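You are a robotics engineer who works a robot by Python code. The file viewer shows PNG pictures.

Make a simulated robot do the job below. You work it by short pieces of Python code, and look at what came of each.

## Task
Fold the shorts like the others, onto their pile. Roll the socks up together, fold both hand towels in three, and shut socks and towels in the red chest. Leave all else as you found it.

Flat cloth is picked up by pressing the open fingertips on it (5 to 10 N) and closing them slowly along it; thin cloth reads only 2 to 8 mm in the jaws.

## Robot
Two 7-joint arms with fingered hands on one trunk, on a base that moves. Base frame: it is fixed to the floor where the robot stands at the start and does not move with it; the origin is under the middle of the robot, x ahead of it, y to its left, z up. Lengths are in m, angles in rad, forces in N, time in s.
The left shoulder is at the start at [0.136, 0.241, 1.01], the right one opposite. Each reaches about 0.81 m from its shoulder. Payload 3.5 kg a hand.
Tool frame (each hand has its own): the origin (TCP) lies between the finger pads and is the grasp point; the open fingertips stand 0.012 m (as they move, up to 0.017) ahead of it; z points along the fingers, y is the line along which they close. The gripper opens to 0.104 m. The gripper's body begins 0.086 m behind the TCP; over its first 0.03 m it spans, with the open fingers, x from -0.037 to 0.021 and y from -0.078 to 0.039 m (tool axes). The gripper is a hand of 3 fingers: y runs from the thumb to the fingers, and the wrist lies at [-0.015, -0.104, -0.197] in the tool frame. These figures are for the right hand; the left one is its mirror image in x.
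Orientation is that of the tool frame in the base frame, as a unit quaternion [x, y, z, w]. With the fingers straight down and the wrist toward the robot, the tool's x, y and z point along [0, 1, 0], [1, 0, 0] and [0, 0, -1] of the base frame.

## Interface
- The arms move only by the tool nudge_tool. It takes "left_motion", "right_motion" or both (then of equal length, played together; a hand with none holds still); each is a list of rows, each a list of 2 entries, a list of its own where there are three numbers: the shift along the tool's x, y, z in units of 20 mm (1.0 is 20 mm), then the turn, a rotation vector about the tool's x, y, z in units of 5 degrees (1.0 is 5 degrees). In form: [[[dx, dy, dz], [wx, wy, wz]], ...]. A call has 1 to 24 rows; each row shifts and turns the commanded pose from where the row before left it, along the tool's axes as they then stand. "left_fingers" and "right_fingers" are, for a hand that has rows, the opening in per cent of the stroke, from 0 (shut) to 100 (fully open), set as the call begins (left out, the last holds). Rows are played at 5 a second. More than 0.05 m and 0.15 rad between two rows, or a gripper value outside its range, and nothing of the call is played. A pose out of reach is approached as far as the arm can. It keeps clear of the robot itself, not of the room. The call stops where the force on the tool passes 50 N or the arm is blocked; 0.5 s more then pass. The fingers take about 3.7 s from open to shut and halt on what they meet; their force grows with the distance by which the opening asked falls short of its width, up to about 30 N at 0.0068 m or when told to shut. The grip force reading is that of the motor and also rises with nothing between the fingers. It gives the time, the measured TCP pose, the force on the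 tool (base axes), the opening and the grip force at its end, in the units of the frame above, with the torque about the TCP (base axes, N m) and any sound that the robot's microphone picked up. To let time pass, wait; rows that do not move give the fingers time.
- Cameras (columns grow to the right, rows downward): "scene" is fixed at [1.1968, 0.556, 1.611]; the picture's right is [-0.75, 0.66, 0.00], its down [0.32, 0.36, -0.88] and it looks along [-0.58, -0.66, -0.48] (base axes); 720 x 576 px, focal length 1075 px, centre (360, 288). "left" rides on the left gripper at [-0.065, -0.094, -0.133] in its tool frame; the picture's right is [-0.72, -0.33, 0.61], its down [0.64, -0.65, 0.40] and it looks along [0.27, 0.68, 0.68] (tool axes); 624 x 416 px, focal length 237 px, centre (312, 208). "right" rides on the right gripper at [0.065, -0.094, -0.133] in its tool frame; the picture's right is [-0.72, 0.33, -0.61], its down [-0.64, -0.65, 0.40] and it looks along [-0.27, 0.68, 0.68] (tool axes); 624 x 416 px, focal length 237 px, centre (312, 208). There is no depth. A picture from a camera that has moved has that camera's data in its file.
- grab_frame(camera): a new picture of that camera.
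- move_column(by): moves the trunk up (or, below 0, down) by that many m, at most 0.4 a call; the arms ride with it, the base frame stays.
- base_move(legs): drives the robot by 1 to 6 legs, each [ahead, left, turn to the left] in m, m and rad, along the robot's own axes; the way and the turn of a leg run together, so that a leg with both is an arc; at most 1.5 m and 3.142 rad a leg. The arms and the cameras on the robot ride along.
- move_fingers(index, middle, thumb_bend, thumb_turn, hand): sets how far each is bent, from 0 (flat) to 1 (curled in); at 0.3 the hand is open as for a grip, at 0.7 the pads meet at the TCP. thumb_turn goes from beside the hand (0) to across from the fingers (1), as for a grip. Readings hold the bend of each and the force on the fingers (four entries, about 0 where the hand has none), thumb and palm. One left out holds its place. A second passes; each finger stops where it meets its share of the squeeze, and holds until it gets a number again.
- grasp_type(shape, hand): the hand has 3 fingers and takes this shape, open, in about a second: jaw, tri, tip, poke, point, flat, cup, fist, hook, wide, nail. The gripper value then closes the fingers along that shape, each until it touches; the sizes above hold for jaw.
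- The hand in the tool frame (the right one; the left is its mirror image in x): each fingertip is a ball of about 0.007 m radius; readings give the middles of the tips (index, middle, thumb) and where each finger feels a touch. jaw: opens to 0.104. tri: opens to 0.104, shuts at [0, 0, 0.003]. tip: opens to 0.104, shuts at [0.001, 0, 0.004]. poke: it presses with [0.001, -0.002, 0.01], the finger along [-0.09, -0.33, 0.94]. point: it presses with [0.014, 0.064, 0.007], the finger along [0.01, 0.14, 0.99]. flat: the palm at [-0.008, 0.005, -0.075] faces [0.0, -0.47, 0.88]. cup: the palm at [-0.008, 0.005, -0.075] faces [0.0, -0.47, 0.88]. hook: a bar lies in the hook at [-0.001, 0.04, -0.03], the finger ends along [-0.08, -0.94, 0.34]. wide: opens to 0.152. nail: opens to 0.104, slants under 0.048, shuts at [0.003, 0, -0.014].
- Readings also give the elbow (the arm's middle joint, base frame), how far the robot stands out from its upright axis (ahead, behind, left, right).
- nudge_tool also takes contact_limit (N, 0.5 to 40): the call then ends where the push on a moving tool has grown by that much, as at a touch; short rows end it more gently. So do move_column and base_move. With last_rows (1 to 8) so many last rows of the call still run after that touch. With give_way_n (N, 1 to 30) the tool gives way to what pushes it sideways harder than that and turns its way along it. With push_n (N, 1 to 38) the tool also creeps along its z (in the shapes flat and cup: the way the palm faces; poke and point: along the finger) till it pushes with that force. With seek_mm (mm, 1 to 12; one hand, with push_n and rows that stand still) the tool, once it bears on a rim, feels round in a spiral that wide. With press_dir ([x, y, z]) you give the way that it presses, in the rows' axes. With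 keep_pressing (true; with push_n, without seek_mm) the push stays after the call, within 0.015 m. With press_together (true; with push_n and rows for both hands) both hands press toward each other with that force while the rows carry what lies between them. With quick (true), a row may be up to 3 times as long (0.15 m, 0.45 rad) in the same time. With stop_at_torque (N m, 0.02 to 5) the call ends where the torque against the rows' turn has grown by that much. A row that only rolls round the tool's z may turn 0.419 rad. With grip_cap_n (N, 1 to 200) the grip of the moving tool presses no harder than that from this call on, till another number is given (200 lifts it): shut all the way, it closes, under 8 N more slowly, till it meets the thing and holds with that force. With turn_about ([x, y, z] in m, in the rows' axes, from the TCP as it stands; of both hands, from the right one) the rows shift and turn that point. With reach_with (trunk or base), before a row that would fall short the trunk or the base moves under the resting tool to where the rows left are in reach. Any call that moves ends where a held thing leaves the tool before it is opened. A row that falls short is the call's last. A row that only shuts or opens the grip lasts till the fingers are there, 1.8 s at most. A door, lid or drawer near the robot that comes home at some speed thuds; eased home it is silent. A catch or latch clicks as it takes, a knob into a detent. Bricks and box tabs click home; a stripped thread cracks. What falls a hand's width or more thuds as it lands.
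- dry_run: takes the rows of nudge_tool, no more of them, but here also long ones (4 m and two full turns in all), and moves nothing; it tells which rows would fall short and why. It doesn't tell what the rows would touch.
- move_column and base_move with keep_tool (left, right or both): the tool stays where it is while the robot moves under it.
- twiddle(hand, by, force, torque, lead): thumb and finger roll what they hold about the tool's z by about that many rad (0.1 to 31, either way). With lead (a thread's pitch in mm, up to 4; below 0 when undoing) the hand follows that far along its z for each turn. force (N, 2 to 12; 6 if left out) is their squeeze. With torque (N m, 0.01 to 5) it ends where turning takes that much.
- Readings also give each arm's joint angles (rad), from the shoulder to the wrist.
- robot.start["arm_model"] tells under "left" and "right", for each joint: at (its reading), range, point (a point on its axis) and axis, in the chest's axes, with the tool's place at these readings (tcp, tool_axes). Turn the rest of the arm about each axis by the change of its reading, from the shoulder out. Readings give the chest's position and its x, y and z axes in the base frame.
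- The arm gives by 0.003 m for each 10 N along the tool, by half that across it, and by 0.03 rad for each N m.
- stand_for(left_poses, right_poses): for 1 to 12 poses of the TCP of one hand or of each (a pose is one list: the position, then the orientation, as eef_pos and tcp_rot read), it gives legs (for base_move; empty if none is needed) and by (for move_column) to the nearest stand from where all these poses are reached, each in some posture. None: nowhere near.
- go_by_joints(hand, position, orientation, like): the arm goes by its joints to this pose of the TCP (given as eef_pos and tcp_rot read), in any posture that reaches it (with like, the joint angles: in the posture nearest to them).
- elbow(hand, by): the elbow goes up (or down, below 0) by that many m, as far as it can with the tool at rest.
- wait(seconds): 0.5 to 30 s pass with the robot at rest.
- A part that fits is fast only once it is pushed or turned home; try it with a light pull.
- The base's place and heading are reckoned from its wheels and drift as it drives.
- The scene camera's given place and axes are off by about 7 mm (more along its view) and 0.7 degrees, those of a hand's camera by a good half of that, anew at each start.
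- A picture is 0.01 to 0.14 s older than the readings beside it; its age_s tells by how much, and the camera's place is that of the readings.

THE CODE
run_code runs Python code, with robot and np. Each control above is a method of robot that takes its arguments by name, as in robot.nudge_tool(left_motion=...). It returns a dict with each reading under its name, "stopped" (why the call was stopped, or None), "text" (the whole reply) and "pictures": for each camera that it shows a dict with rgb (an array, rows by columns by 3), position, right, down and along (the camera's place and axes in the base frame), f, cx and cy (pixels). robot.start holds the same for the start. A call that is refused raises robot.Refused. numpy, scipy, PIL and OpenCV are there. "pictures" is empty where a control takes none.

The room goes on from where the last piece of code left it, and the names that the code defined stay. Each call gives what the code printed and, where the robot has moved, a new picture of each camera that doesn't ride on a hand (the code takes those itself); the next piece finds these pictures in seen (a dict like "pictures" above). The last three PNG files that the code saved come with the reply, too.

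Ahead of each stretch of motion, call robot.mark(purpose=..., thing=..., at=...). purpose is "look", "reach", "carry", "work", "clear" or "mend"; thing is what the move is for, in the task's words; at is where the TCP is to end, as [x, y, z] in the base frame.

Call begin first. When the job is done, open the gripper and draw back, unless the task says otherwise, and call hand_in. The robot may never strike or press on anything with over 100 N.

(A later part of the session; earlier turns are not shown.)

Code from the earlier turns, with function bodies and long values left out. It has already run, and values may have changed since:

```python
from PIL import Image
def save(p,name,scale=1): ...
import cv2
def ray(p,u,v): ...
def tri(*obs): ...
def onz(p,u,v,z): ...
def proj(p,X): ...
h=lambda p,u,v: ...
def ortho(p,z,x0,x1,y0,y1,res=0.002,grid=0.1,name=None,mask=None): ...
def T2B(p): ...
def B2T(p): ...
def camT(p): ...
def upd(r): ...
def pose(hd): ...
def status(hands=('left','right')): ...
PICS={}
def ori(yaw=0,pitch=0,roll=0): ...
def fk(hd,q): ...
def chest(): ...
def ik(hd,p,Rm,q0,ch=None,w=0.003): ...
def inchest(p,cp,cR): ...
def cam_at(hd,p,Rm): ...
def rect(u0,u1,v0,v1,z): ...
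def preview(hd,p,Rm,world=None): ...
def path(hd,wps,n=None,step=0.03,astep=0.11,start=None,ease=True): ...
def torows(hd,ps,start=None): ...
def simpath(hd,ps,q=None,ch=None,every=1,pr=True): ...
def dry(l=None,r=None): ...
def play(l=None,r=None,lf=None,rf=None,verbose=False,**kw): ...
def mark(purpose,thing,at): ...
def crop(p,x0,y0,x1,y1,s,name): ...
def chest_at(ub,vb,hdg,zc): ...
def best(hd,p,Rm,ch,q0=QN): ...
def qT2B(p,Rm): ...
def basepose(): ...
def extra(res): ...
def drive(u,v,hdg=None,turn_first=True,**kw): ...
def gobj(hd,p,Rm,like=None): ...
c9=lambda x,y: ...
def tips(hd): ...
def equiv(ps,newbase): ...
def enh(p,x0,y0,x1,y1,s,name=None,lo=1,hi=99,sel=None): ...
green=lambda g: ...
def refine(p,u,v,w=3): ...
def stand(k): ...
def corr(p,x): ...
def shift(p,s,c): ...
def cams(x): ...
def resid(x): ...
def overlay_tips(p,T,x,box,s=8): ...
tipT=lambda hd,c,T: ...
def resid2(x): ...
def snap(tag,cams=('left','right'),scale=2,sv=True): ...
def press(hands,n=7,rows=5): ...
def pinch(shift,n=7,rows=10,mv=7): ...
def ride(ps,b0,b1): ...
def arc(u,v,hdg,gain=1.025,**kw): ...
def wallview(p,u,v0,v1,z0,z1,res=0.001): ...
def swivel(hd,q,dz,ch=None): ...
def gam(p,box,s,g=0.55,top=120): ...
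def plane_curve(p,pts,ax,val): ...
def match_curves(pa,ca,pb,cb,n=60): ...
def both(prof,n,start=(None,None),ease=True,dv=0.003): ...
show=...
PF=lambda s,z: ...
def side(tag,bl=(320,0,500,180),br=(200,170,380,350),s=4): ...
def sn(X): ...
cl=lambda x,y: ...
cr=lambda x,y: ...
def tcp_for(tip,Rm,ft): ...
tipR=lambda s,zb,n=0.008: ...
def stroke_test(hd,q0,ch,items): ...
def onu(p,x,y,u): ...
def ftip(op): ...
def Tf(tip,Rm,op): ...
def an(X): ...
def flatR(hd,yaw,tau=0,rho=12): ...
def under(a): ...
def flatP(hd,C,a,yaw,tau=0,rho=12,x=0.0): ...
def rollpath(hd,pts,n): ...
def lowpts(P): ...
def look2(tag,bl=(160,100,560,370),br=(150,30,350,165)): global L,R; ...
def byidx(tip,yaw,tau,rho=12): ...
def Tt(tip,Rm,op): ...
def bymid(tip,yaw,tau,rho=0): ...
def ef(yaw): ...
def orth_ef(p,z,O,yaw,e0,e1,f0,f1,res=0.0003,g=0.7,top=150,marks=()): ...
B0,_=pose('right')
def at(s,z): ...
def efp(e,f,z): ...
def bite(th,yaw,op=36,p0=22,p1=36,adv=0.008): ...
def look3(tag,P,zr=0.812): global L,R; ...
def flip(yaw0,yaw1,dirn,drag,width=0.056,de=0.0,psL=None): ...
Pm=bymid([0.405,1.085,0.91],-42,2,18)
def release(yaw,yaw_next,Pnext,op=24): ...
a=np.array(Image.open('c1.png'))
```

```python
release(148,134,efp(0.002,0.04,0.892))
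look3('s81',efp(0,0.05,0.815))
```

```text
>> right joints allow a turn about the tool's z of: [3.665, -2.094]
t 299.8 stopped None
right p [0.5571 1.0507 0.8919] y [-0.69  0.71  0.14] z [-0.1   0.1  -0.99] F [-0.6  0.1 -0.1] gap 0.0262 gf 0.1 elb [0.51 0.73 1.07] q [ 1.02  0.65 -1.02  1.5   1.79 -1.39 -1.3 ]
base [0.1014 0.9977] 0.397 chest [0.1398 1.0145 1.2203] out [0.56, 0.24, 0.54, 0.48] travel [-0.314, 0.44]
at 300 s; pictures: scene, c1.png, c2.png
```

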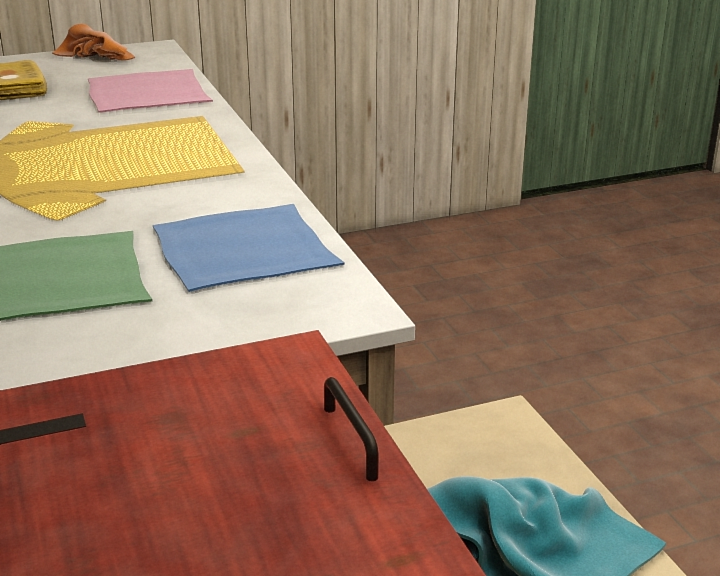

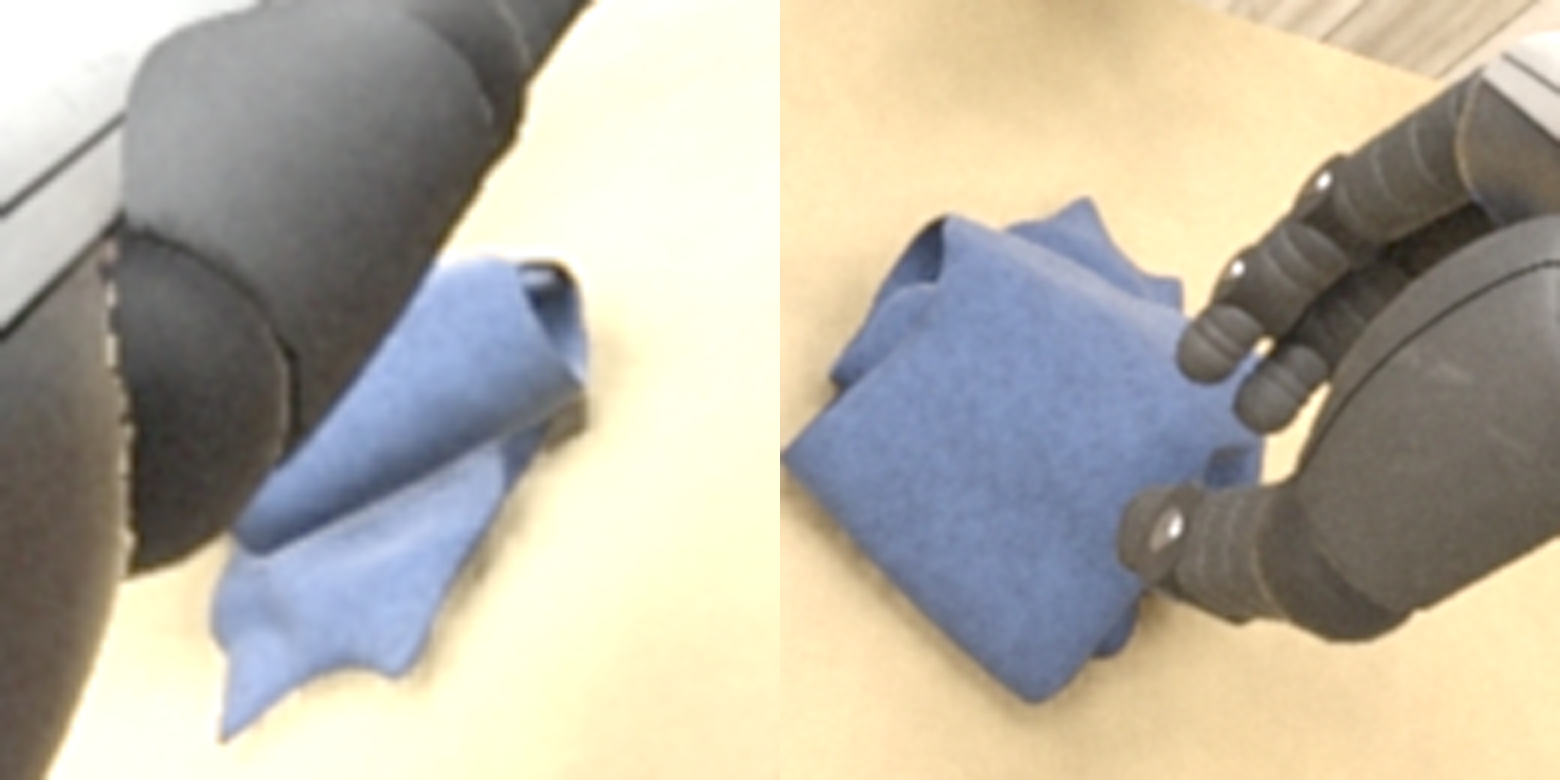

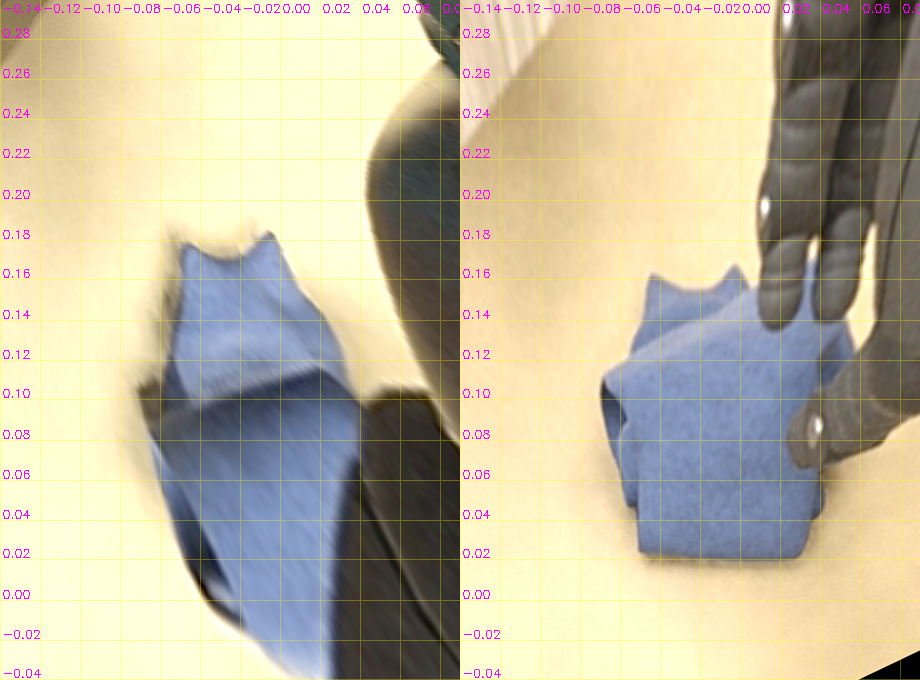

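```python
bite(efp(-0.007,0.036,0.8165),130,op=42,p0=15,p1=24,adv=0.006)
look3('s82',efp(0,0.06,0.815))
```

```text
>> right joints allow a turn about the tool's z of: [2.793, -2.094]
[[0.5103 1.0808 0.8312]
 [0.5226 1.092  0.8308]
 [0.5513 1.0409 0.8178]] [-0.0143 -0.8543  2.2   ]
>> right joints allow a turn about the tool's z of: [1.047, -1.745]
t 303.7 stopped None
right p [0.5443 1.0507 0.8235] y [-0.59  0.7   0.41] z [-0.26  0.32 -0.91] F [-2.3  0.6  6. ] gap 0.0027 gf 30.8 elb [0.47 0.73 1.02] q [ 0.8   0.59 -0.91  1.24  1.97 -1.35 -1.65]
base [0.1014 0.9977] 0.397 chest [0.1392 1.0146 1.2204] out [0.54, 0.24, 0.54, 0.46] travel [-0.314, 0.44]
[[0.0059, 0.0098, 0.0047], [-0.0114, 0.0105, 0.0035], [0.0006, -0.012, 0.0026]]
at 304 s; pictures: scene, c1.png, c2.png
```

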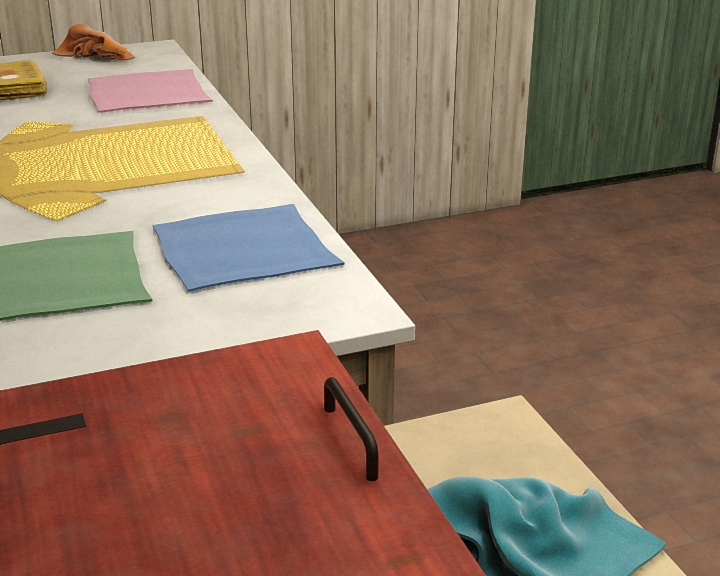

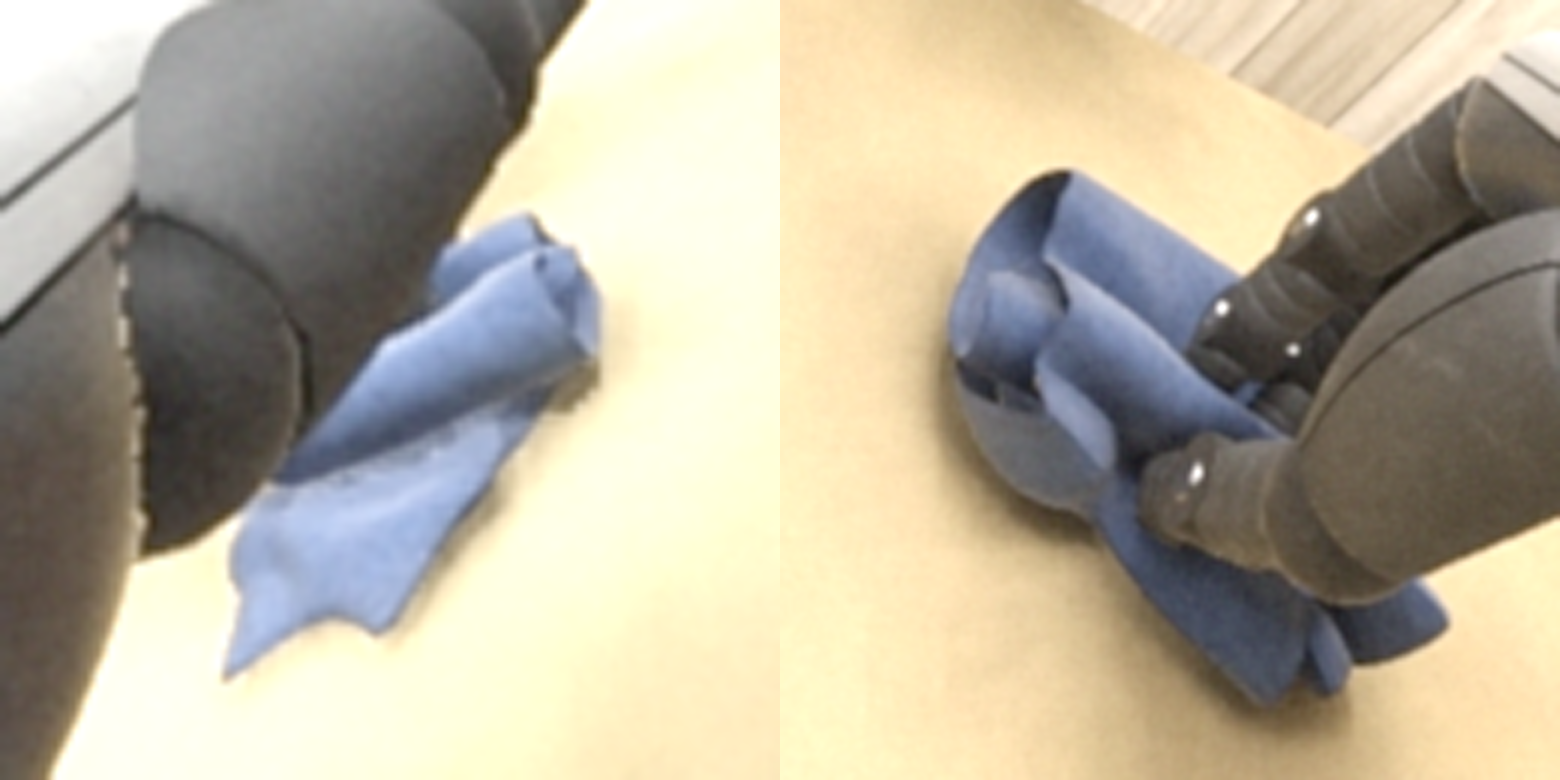

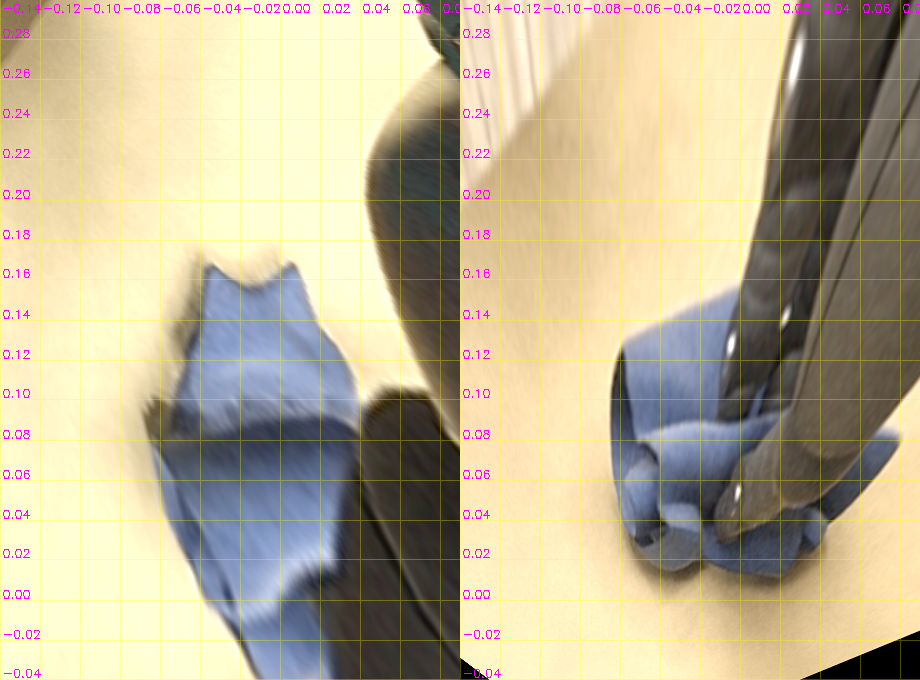

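```python
P0,_=pose('right');ee,ff=ef(130)
def a_(s,z): return np.array([P0[0],P0[1],z])+ff*s
wp=[(a_(-0.008,0.85),ori(131,10)),(a_(-0.010,0.872),ori(133,-15)),(a_(0.012,0.872),ori(135,-38)),(a_(0.03,0.864),ori(136,-50))]
ps=path('right',wp,astep=0.125);q,wo,ez=simpath('right',ps,every=6)
psL=path('left',[bymid([0.385,1.11,0.915],-42,2,20)],n=5)
t=robot.dry_run(left_motion=torows('left',psL+[psL[-1]]*(len(ps)-5)),right_motion=torows('right',ps))['text'];print(t)
if 'every row' in t:
    mark('work','socks',a_(0.07,0.833));play(l=psL,r=ps);status(['right'])
    look3('s83',efp(0,0.08,0.825),0.805)
```

```text
0 [0.545 1.049 0.829] [ 0.81  0.61 -0.92  1.29  1.94 -1.33 -1.59] 0.0 [0.48 0.73 1.03]
6 [0.551 1.043 0.872] [ 1.09  0.6  -1.17  1.7   1.39 -1.45 -0.95] 0.0 [0.52 0.75 1.08]
12 [0.525 1.074 0.864] [ 1.21  0.23 -1.49  1.66  0.99 -1.76 -0.58] 0.0 [0.51 0.87 1.08]
every row is in reach
left fingertips at the last pose, as now bent (base frame): [[0.711, 0.915, 0.923], [0.735, 0.916, 0.914], [0.666, 0.942, 0.935]]
right fingertips at the last pose, as now bent (base frame): [[0.848, 0.833, 0.851], [0.865, 0.842, 0.851], [0.86, 0.826, 0.869]]
>> left joints allow a turn about the tool's z of: [3.84, -0.349] | right joints allow a turn about the tool's z of: [1.571, -1.571]
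t 307.7 stopped None
right p [0.5258 1.0734 0.8614] y [-0.46  0.45 -0.77] z [ 0.55 -0.53 -0.64] F [ 0.1  0.3 -0.5] gap 0.0 gf 30.0 elb [0.52 0.87 1.09] q [ 1.24  0.23 -1.52  1.66  1.   -1.74 -0.57]
base [0.1014 0.9977] 0.397 chest [0.1399 1.0146 1.2197] out [0.45, 0.24, 0.56, 0.34] travel [-0.314, 0.44]
at 308 s; pictures: scene, c1.png, c2.png
```

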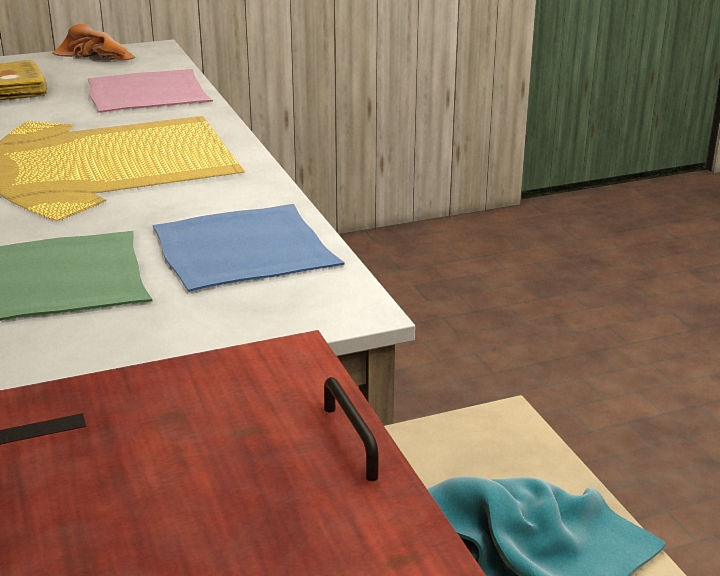

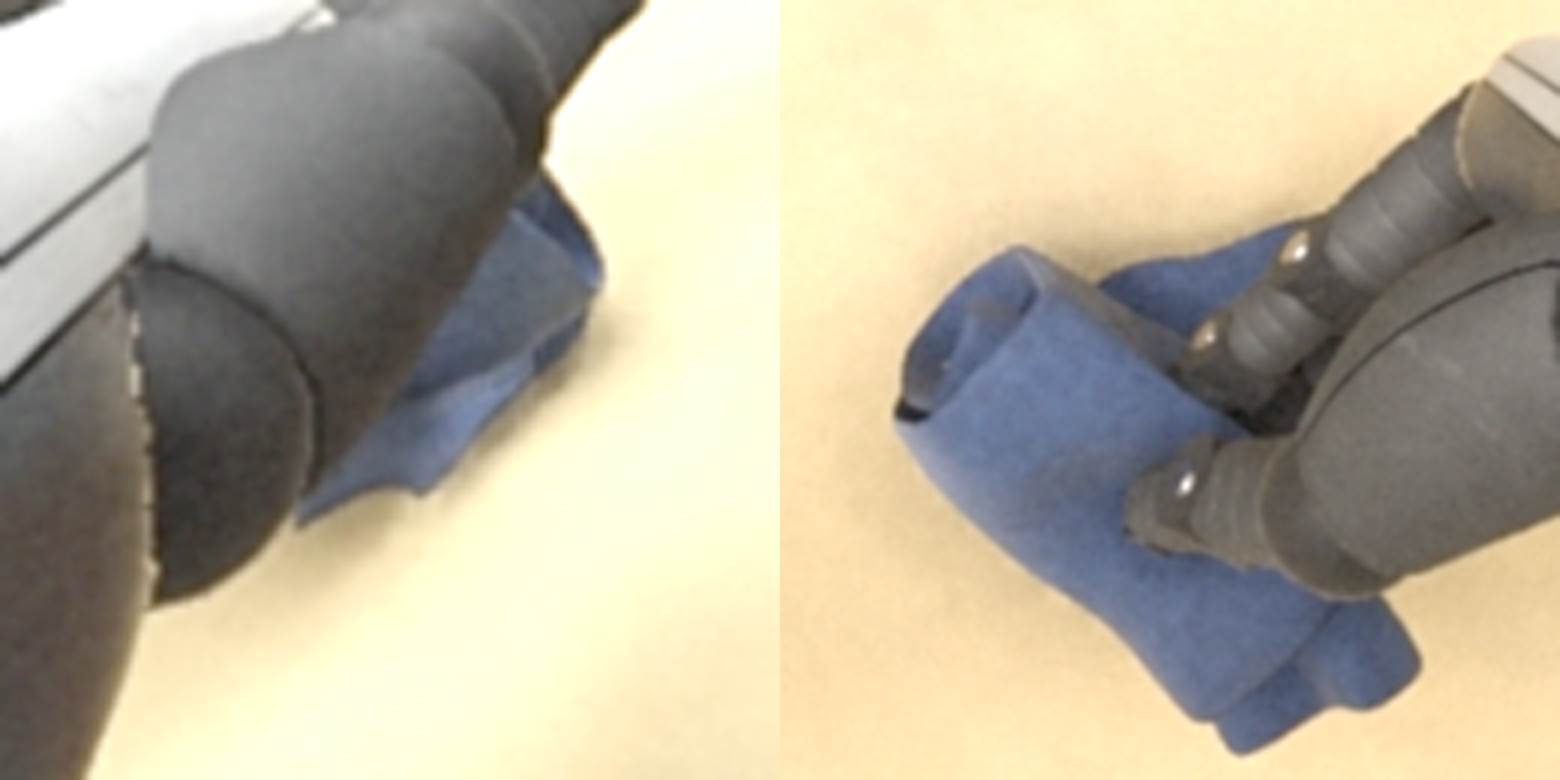

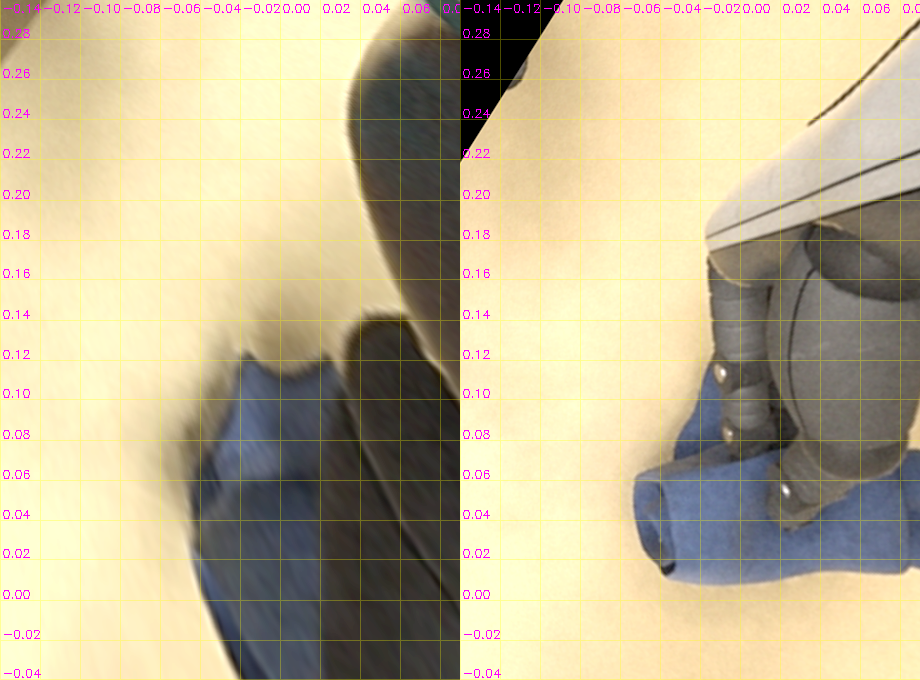

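```python
import time
status(['left','right'])
```

```text
t 307.7 stopped None
left p [0.2983 1.1427 0.8582] y [ 0.78 -0.48  0.41] z [ 0.12 -0.52 -0.84] F [ 0.5 -0.4  0.2] gap 0.0 gf 0.1 elb [0.03 1.5  1.07] q [ 0.48  1.09 -1.35  2.33  0.56 -0.2   0.42]
right p [0.5258 1.0734 0.8614] y [-0.46  0.45 -0.77] z [ 0.55 -0.53 -0.64] F [ 0.1  0.3 -0.5] gap 0.0 gf 30.0 elb [0.52 0.87 1.09] q [ 1.24  0.23 -1.52  1.66  1.   -1.74 -0.57]
base [0.1014 0.9977] 0.397 chest [0.1399 1.0146 1.2197] out [0.45, 0.24, 0.56, 0.34] travel [-0.314, 0.44]
at 308 s; pictures: none, as the robot has not moved
```

```python
ps=path('right',[(a_(0.052,0.85),ori(137,-53)),(a_(0.068,0.833),ori(138,-54))],n=6)
print(ps[-1][0], simpath('right',ps,pr=False)[1])
mark('work','socks',ps[-1][0])
play(r=ps);status(['right'])
look3('s84',ps[-1][0],0.815)
```

```text
[0.5006 1.1028 0.833 ] 3.284430840843004e-06
>> right joints allow a turn about the tool's z of: [1.047, -1.047]
t 309.4 stopped None
right p [0.5005 1.1025 0.8325] y [-0.44  0.39 -0.81] z [ 0.6  -0.54 -0.59] F [-0.3  0.4 -0.3] gap 0.0 gf 30.4 elb [0.5  0.91 1.08] q [ 1.2   0.08 -1.62  1.52  0.94 -1.72 -0.54]
base [0.1014 0.9977] 0.397 chest [0.1399 1.0146 1.22  ] out [0.43, 0.24, 0.56, 0.3] travel [-0.314, 0.44]
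at 309 s; pictures: scene, c1.png, c2.png
```

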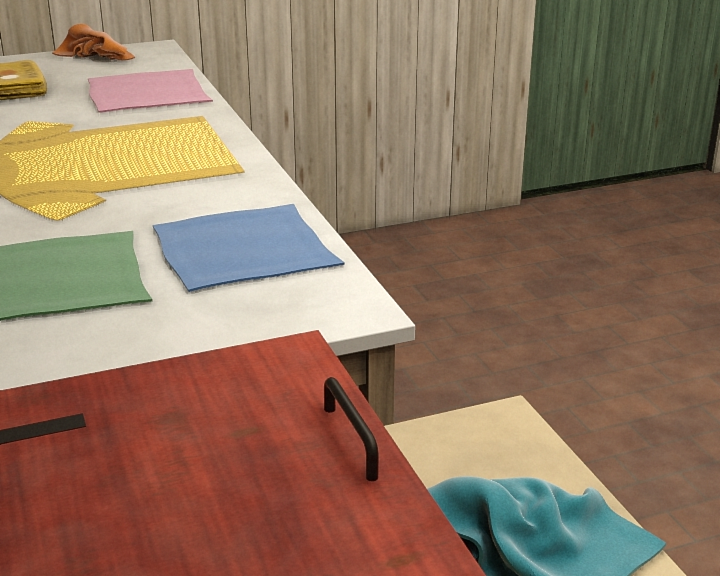

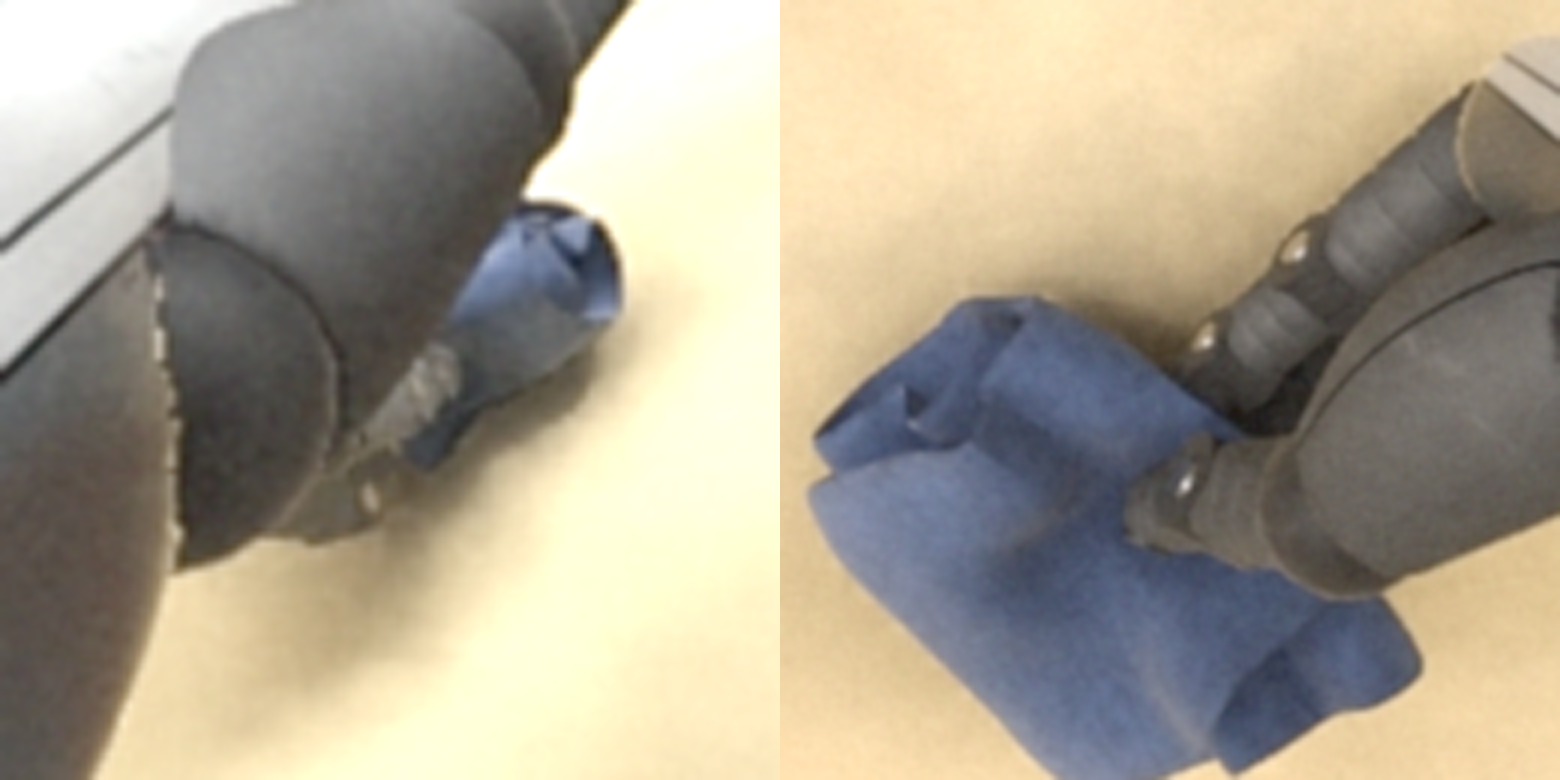

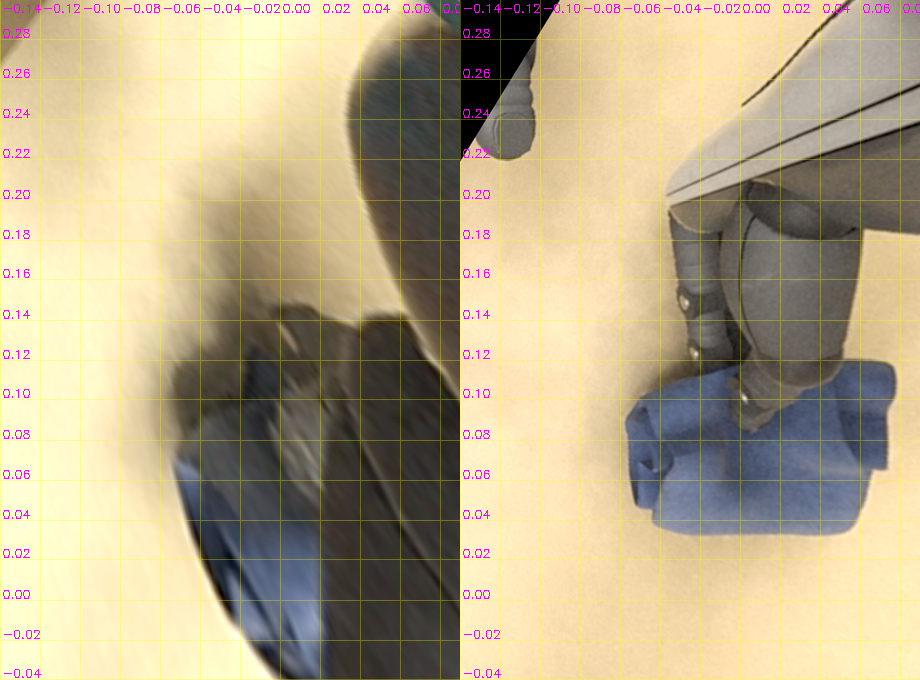

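```python
p1,R1=pose('right');y=R1[:,1];e1,f1=ef(138);op=28
ps2=[(p1-y*(op*0.00052)*k/5+[0,0,-0.0008*k],R1) for k in range(1,6)];p2=ps2[-1][0]
p3=p2+f1*0.032+[0,0,0.003]
Pn=np.array([0.50,1.07,0.93])
ps3=path('right',[(p3,R1),(p3+f1*0.006+[0,0,0.04],ori(132,-38)),(Pn,ori(100,0))],start=(p2,R1),n=16)
q,w,ez=simpath('right',ps2+ps3,pr=False);print(w,ez,q.round(2))
print([ (np.round(p+Rm@ftip(op)[0],3)) for p,Rm in (ps2+ps3)[4:12]])
```

```text
9.049925554696828e-06 1.0597264585407675 [ 0.9   0.73 -0.95  2.09  1.24 -1.23 -0.24]
[array([0.499, 1.101, 0.82 ]), array([0.491, 1.108, 0.821]), array([0.478, 1.12 , 0.822]), array([0.473, 1.125, 0.829]), array([0.47 , 1.128, 0.843]), array([0.468, 1.13 , 0.859]), array([0.468, 1.132, 0.87 ]), array([0.468, 1.132, 0.879])]
at 309 s; pictures: none, as the robot has not moved
```

```python
mark('clear','socks',Pn);play(r=ps2+ps3,rf=op);status(['right'])
L,R=snap('s85',sv=False)
P=np.array([0.525,1.08,0.82])
x,y0=proj(L,np.array([P]))[0][0].astype(int);xr,yr=proj(R,np.array([P]))[0][0].astype(int);print(x,y0,xr,yr)
Image.fromarray(np.hstack([gam(L,(x-65,y0-60,x+65,y0+70),6,0.6,130),gam(R,(xr-65,yr-65,xr+65,yr+65),6,0.7,150)])).save('c1.png')
Image.fromarray(np.hstack([orth_ef(c,z,B0,126,-0.14,0.09,-0.04,0.30,res=0.0005) for c,z in ((L,0.805),(R,0.815))])).save('c2.png')
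```

```text
>> right joints allow a turn about the tool's z of: [1.396, -3.142]
t 314.1 stopped None
right p [0.5    1.0699 0.9306] y [-0.17  0.99 -0.  ] z [ 0. -0. -1.] F [-0.4  0.7 -0.1] gap 0.0303 gf 0.1 elb [0.49 0.7  1.06] q [ 0.89  0.73 -0.93  2.1   1.23 -1.25 -0.24]
base [0.1014 0.9977] 0.397 chest [0.1398 1.0147 1.22  ] out [0.44, 0.24, 0.56, 0.5] travel [-0.314, 0.44]
270 218 266 287
at 314 s; pictures: scene, c1.png, c2.png
```

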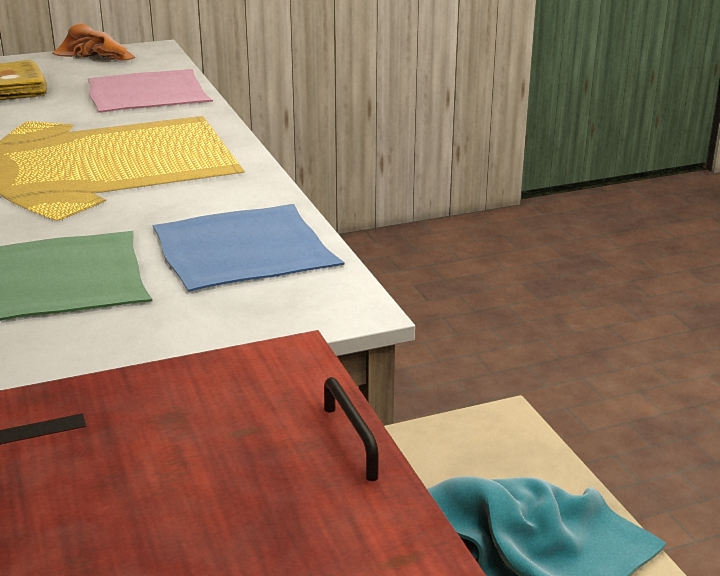

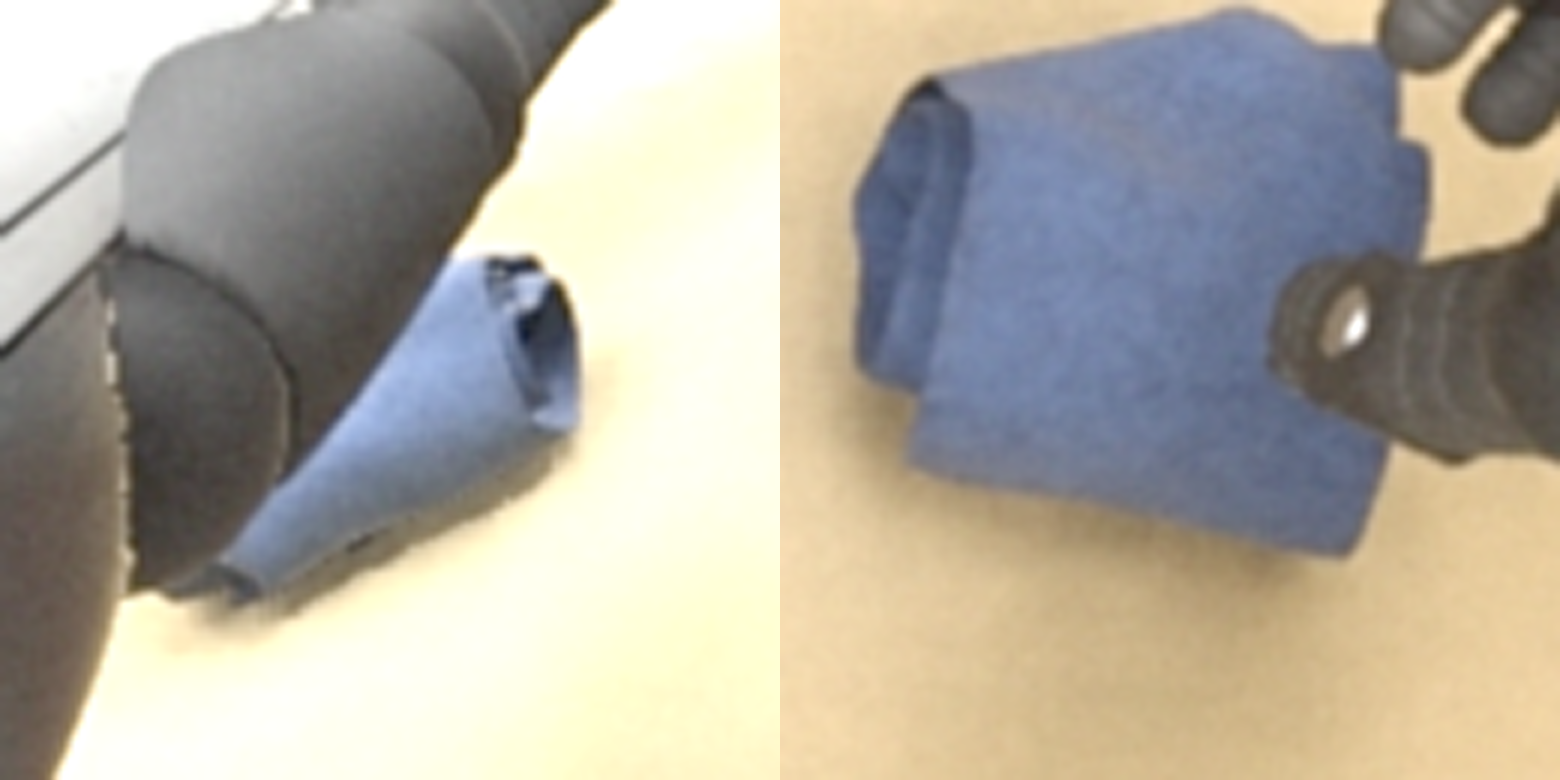

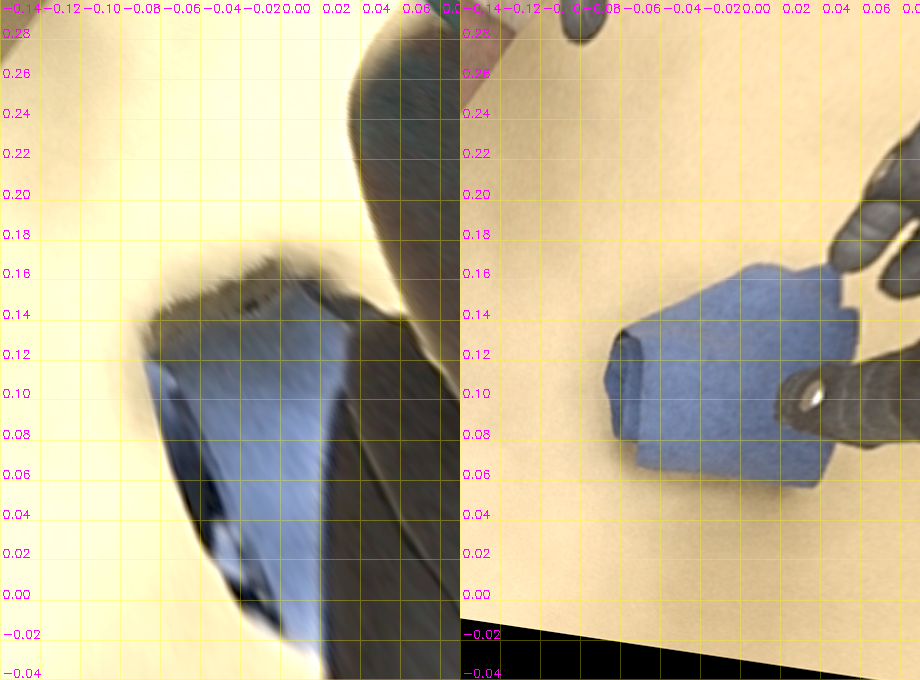

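```python
show(L,R,'both.png',0.7,200) if True else None
print(list(PICS.keys()))
```

```text
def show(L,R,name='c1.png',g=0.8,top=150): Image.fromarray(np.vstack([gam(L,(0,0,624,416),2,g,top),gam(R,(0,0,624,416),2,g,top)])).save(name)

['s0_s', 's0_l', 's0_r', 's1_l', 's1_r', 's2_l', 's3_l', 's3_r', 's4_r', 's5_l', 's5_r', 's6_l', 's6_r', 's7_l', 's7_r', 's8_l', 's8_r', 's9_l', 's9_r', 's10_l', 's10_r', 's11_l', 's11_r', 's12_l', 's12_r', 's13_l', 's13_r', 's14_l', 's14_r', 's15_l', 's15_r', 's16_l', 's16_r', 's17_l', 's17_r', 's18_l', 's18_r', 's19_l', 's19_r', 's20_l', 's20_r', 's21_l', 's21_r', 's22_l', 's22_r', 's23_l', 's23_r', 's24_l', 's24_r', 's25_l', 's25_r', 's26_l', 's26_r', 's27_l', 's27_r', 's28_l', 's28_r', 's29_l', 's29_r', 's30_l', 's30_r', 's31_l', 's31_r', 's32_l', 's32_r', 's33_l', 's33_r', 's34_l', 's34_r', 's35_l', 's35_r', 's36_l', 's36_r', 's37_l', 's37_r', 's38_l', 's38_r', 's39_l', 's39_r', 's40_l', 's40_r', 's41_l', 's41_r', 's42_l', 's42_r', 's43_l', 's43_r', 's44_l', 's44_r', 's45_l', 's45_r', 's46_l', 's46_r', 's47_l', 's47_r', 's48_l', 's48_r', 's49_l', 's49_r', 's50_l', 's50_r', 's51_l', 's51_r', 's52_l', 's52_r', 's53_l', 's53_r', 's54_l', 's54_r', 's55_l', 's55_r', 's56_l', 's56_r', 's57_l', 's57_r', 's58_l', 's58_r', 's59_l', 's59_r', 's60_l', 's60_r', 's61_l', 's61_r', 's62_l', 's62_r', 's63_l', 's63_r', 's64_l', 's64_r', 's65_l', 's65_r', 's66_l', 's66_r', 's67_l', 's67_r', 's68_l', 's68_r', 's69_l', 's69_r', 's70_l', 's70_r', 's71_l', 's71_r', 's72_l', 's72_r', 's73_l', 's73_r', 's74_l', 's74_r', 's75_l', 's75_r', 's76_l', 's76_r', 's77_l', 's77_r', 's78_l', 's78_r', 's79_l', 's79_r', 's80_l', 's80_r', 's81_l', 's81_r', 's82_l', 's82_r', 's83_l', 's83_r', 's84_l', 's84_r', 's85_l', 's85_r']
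at 314 s; pictures: both.png
```

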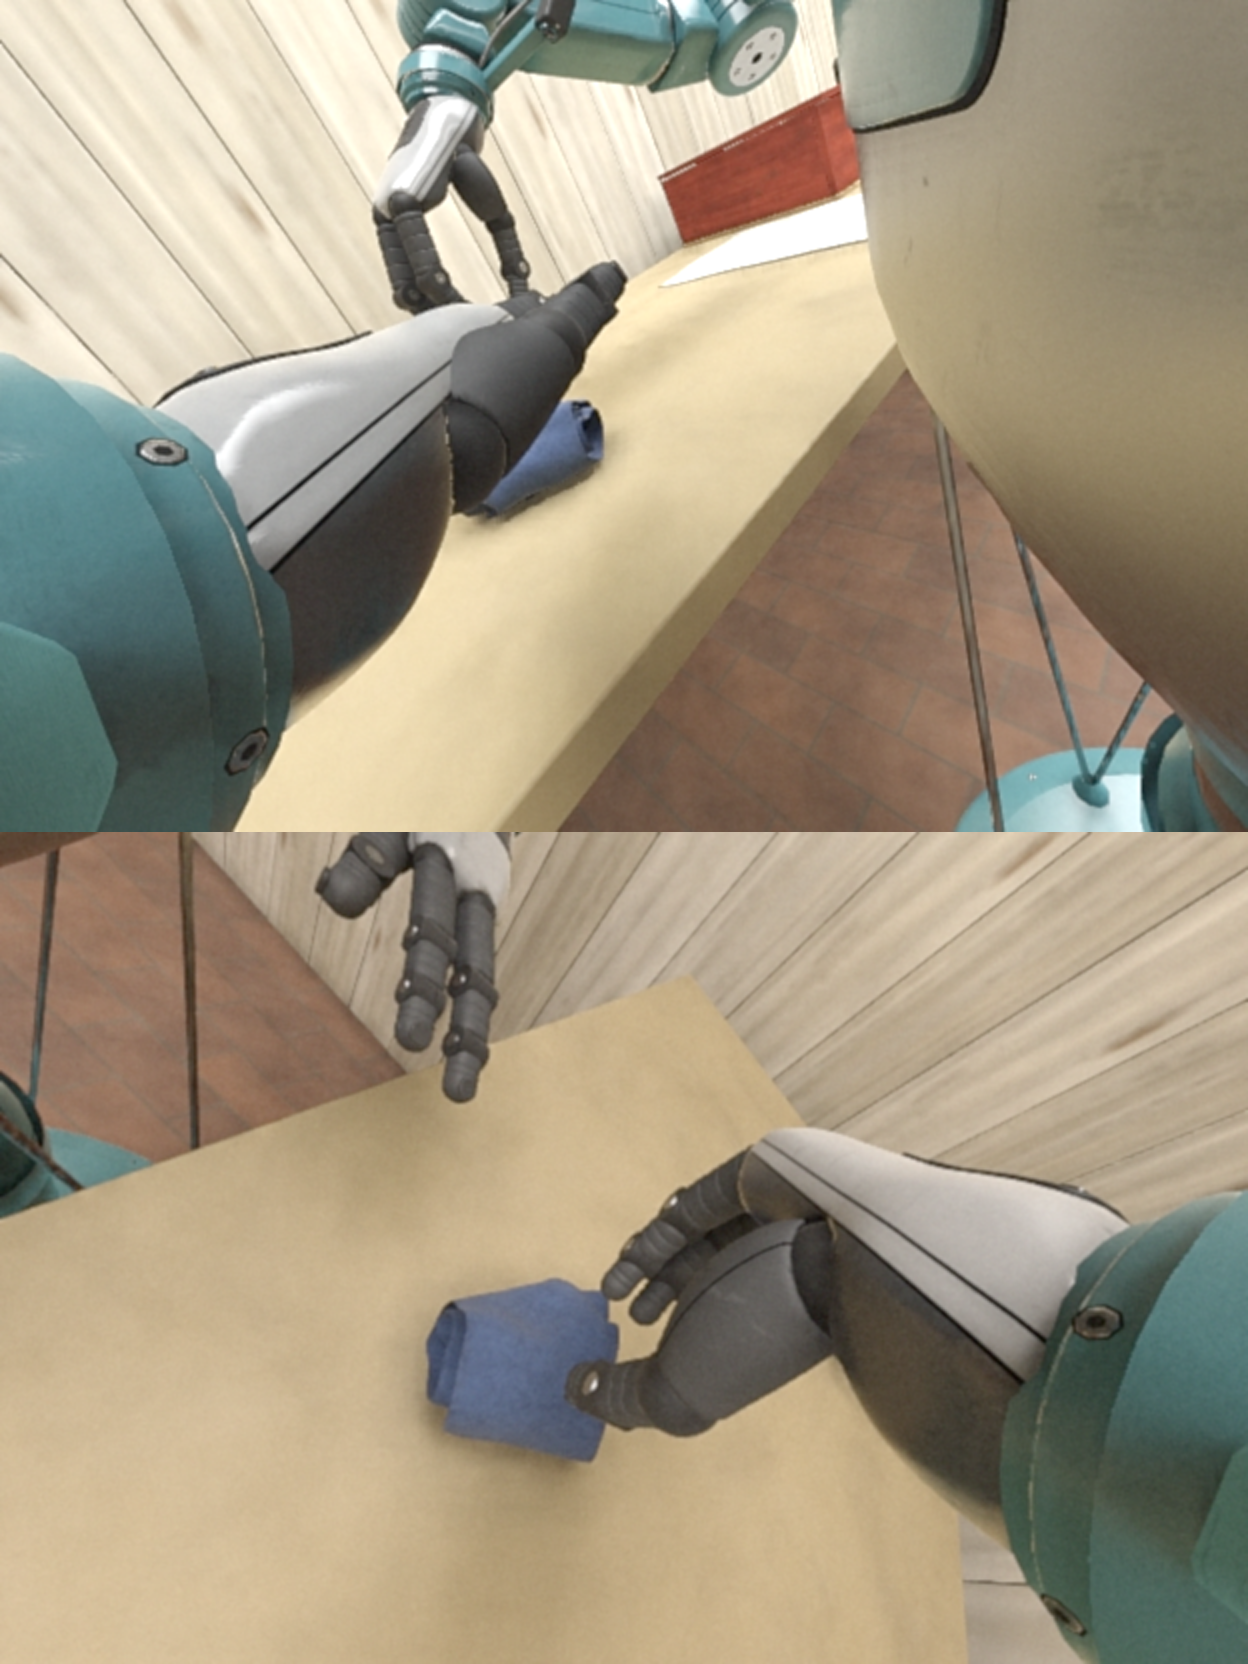

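```python
def sheet(keys,name,cols=4,g=0.8,top=200):
    ims=[]
    for k in keys:
        im=np.ascontiguousarray(gam(PICS[k],(0,0,624,416),1,g,top));cv2.putText(im,k,(5,20),0,0.7,(255,0,255),2);ims.append(im)
    while len(ims)%cols: ims.append(np.zeros_like(ims[0]))
    Image.fromarray(np.vstack([np.hstack(ims[i:i+cols]) for i in range(0,len(ims),cols)])).save(name)
sheet(['s0_l','s0_r','s1_l','s1_r','s2_l','s3_l','s3_r','s4_r','s5_r'],'c1.png',3)
sheet(['s%d_l'%i for i in range(6,22)],'c2.png',4)
sheet(['s%d_l'%i for i in range(22,38)],'c3.png',4)
```

```text
at 314 s; pictures: c1.png
```

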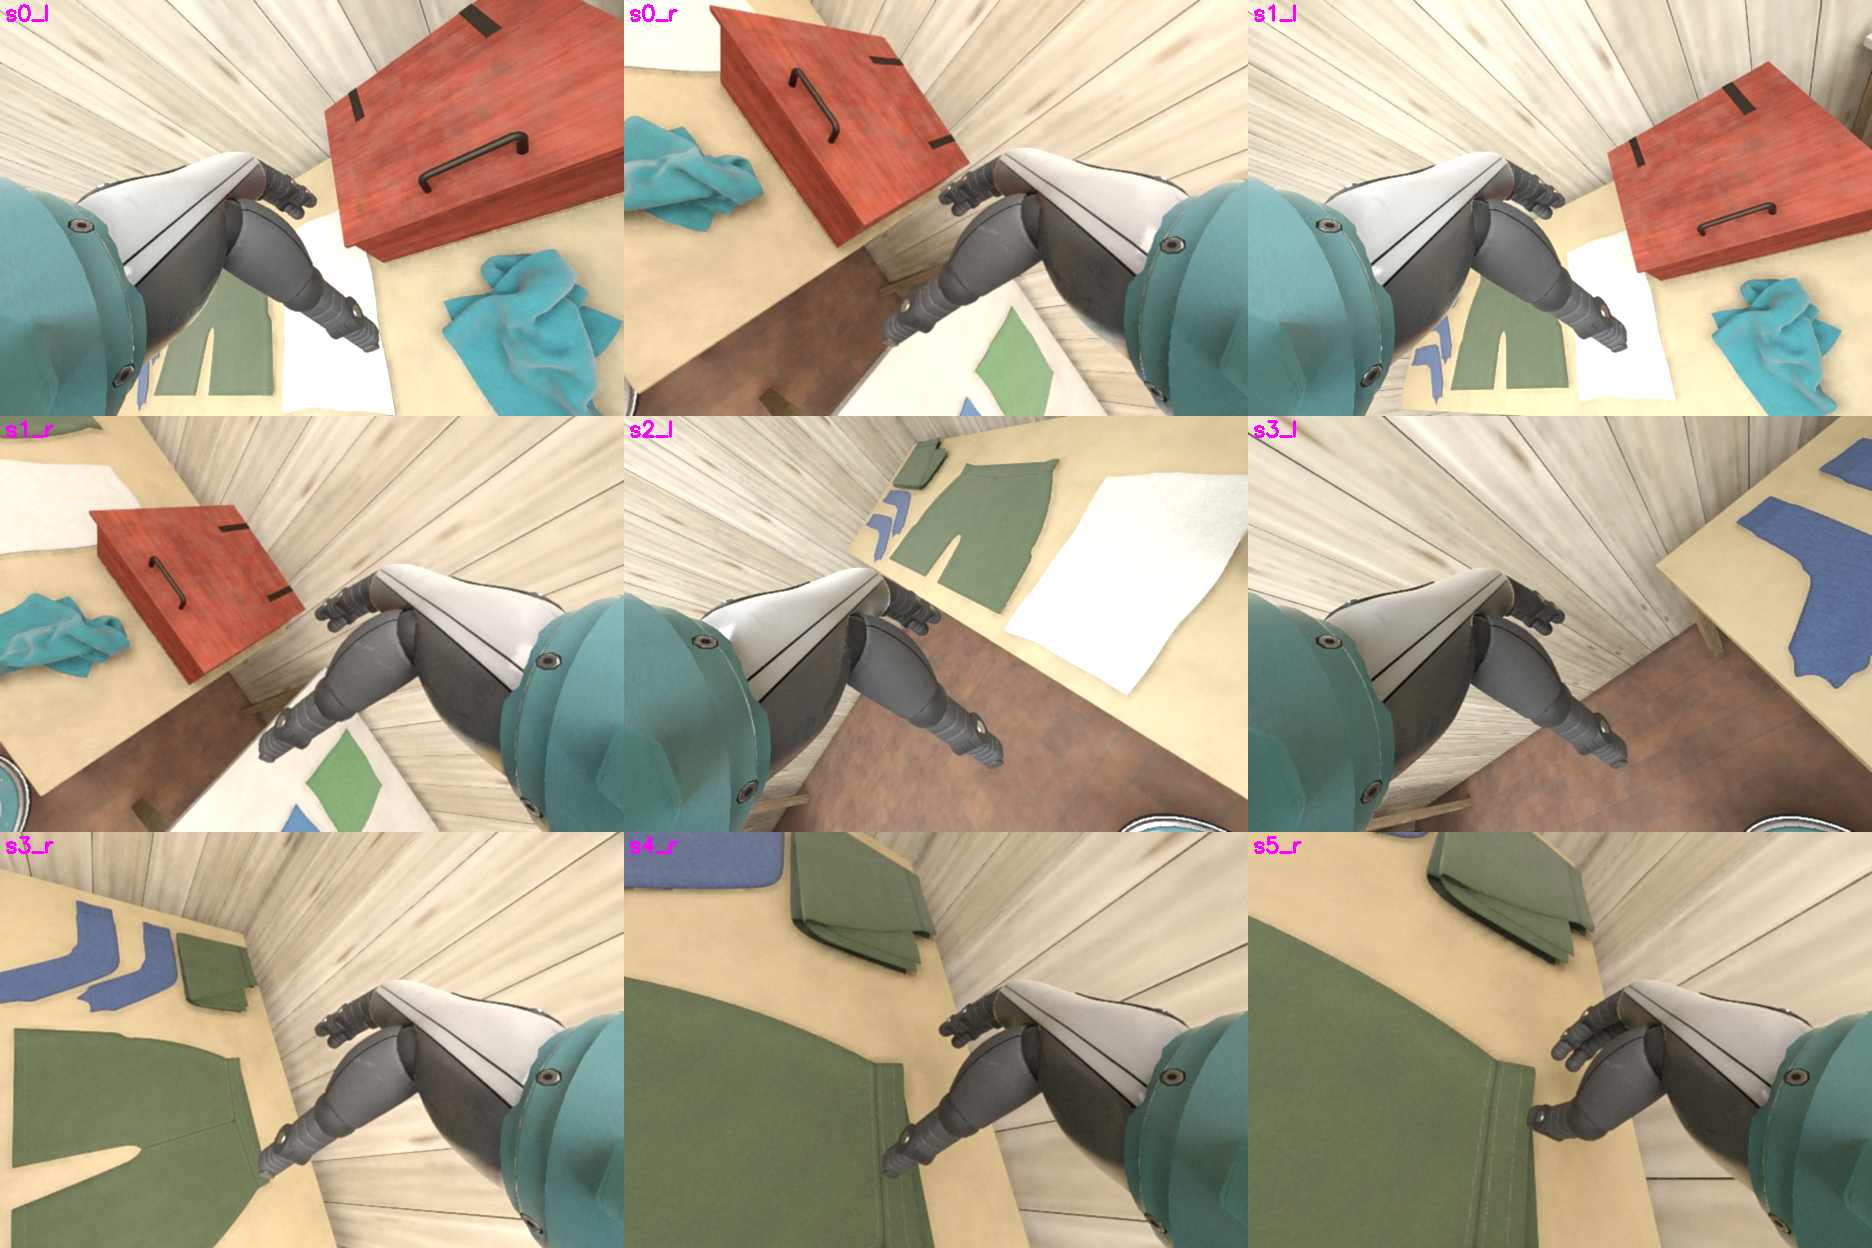

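View c2.png

```text
The path c2.png is not an absolute path, it should start with `/`. Maybe you meant /c2.png?
```

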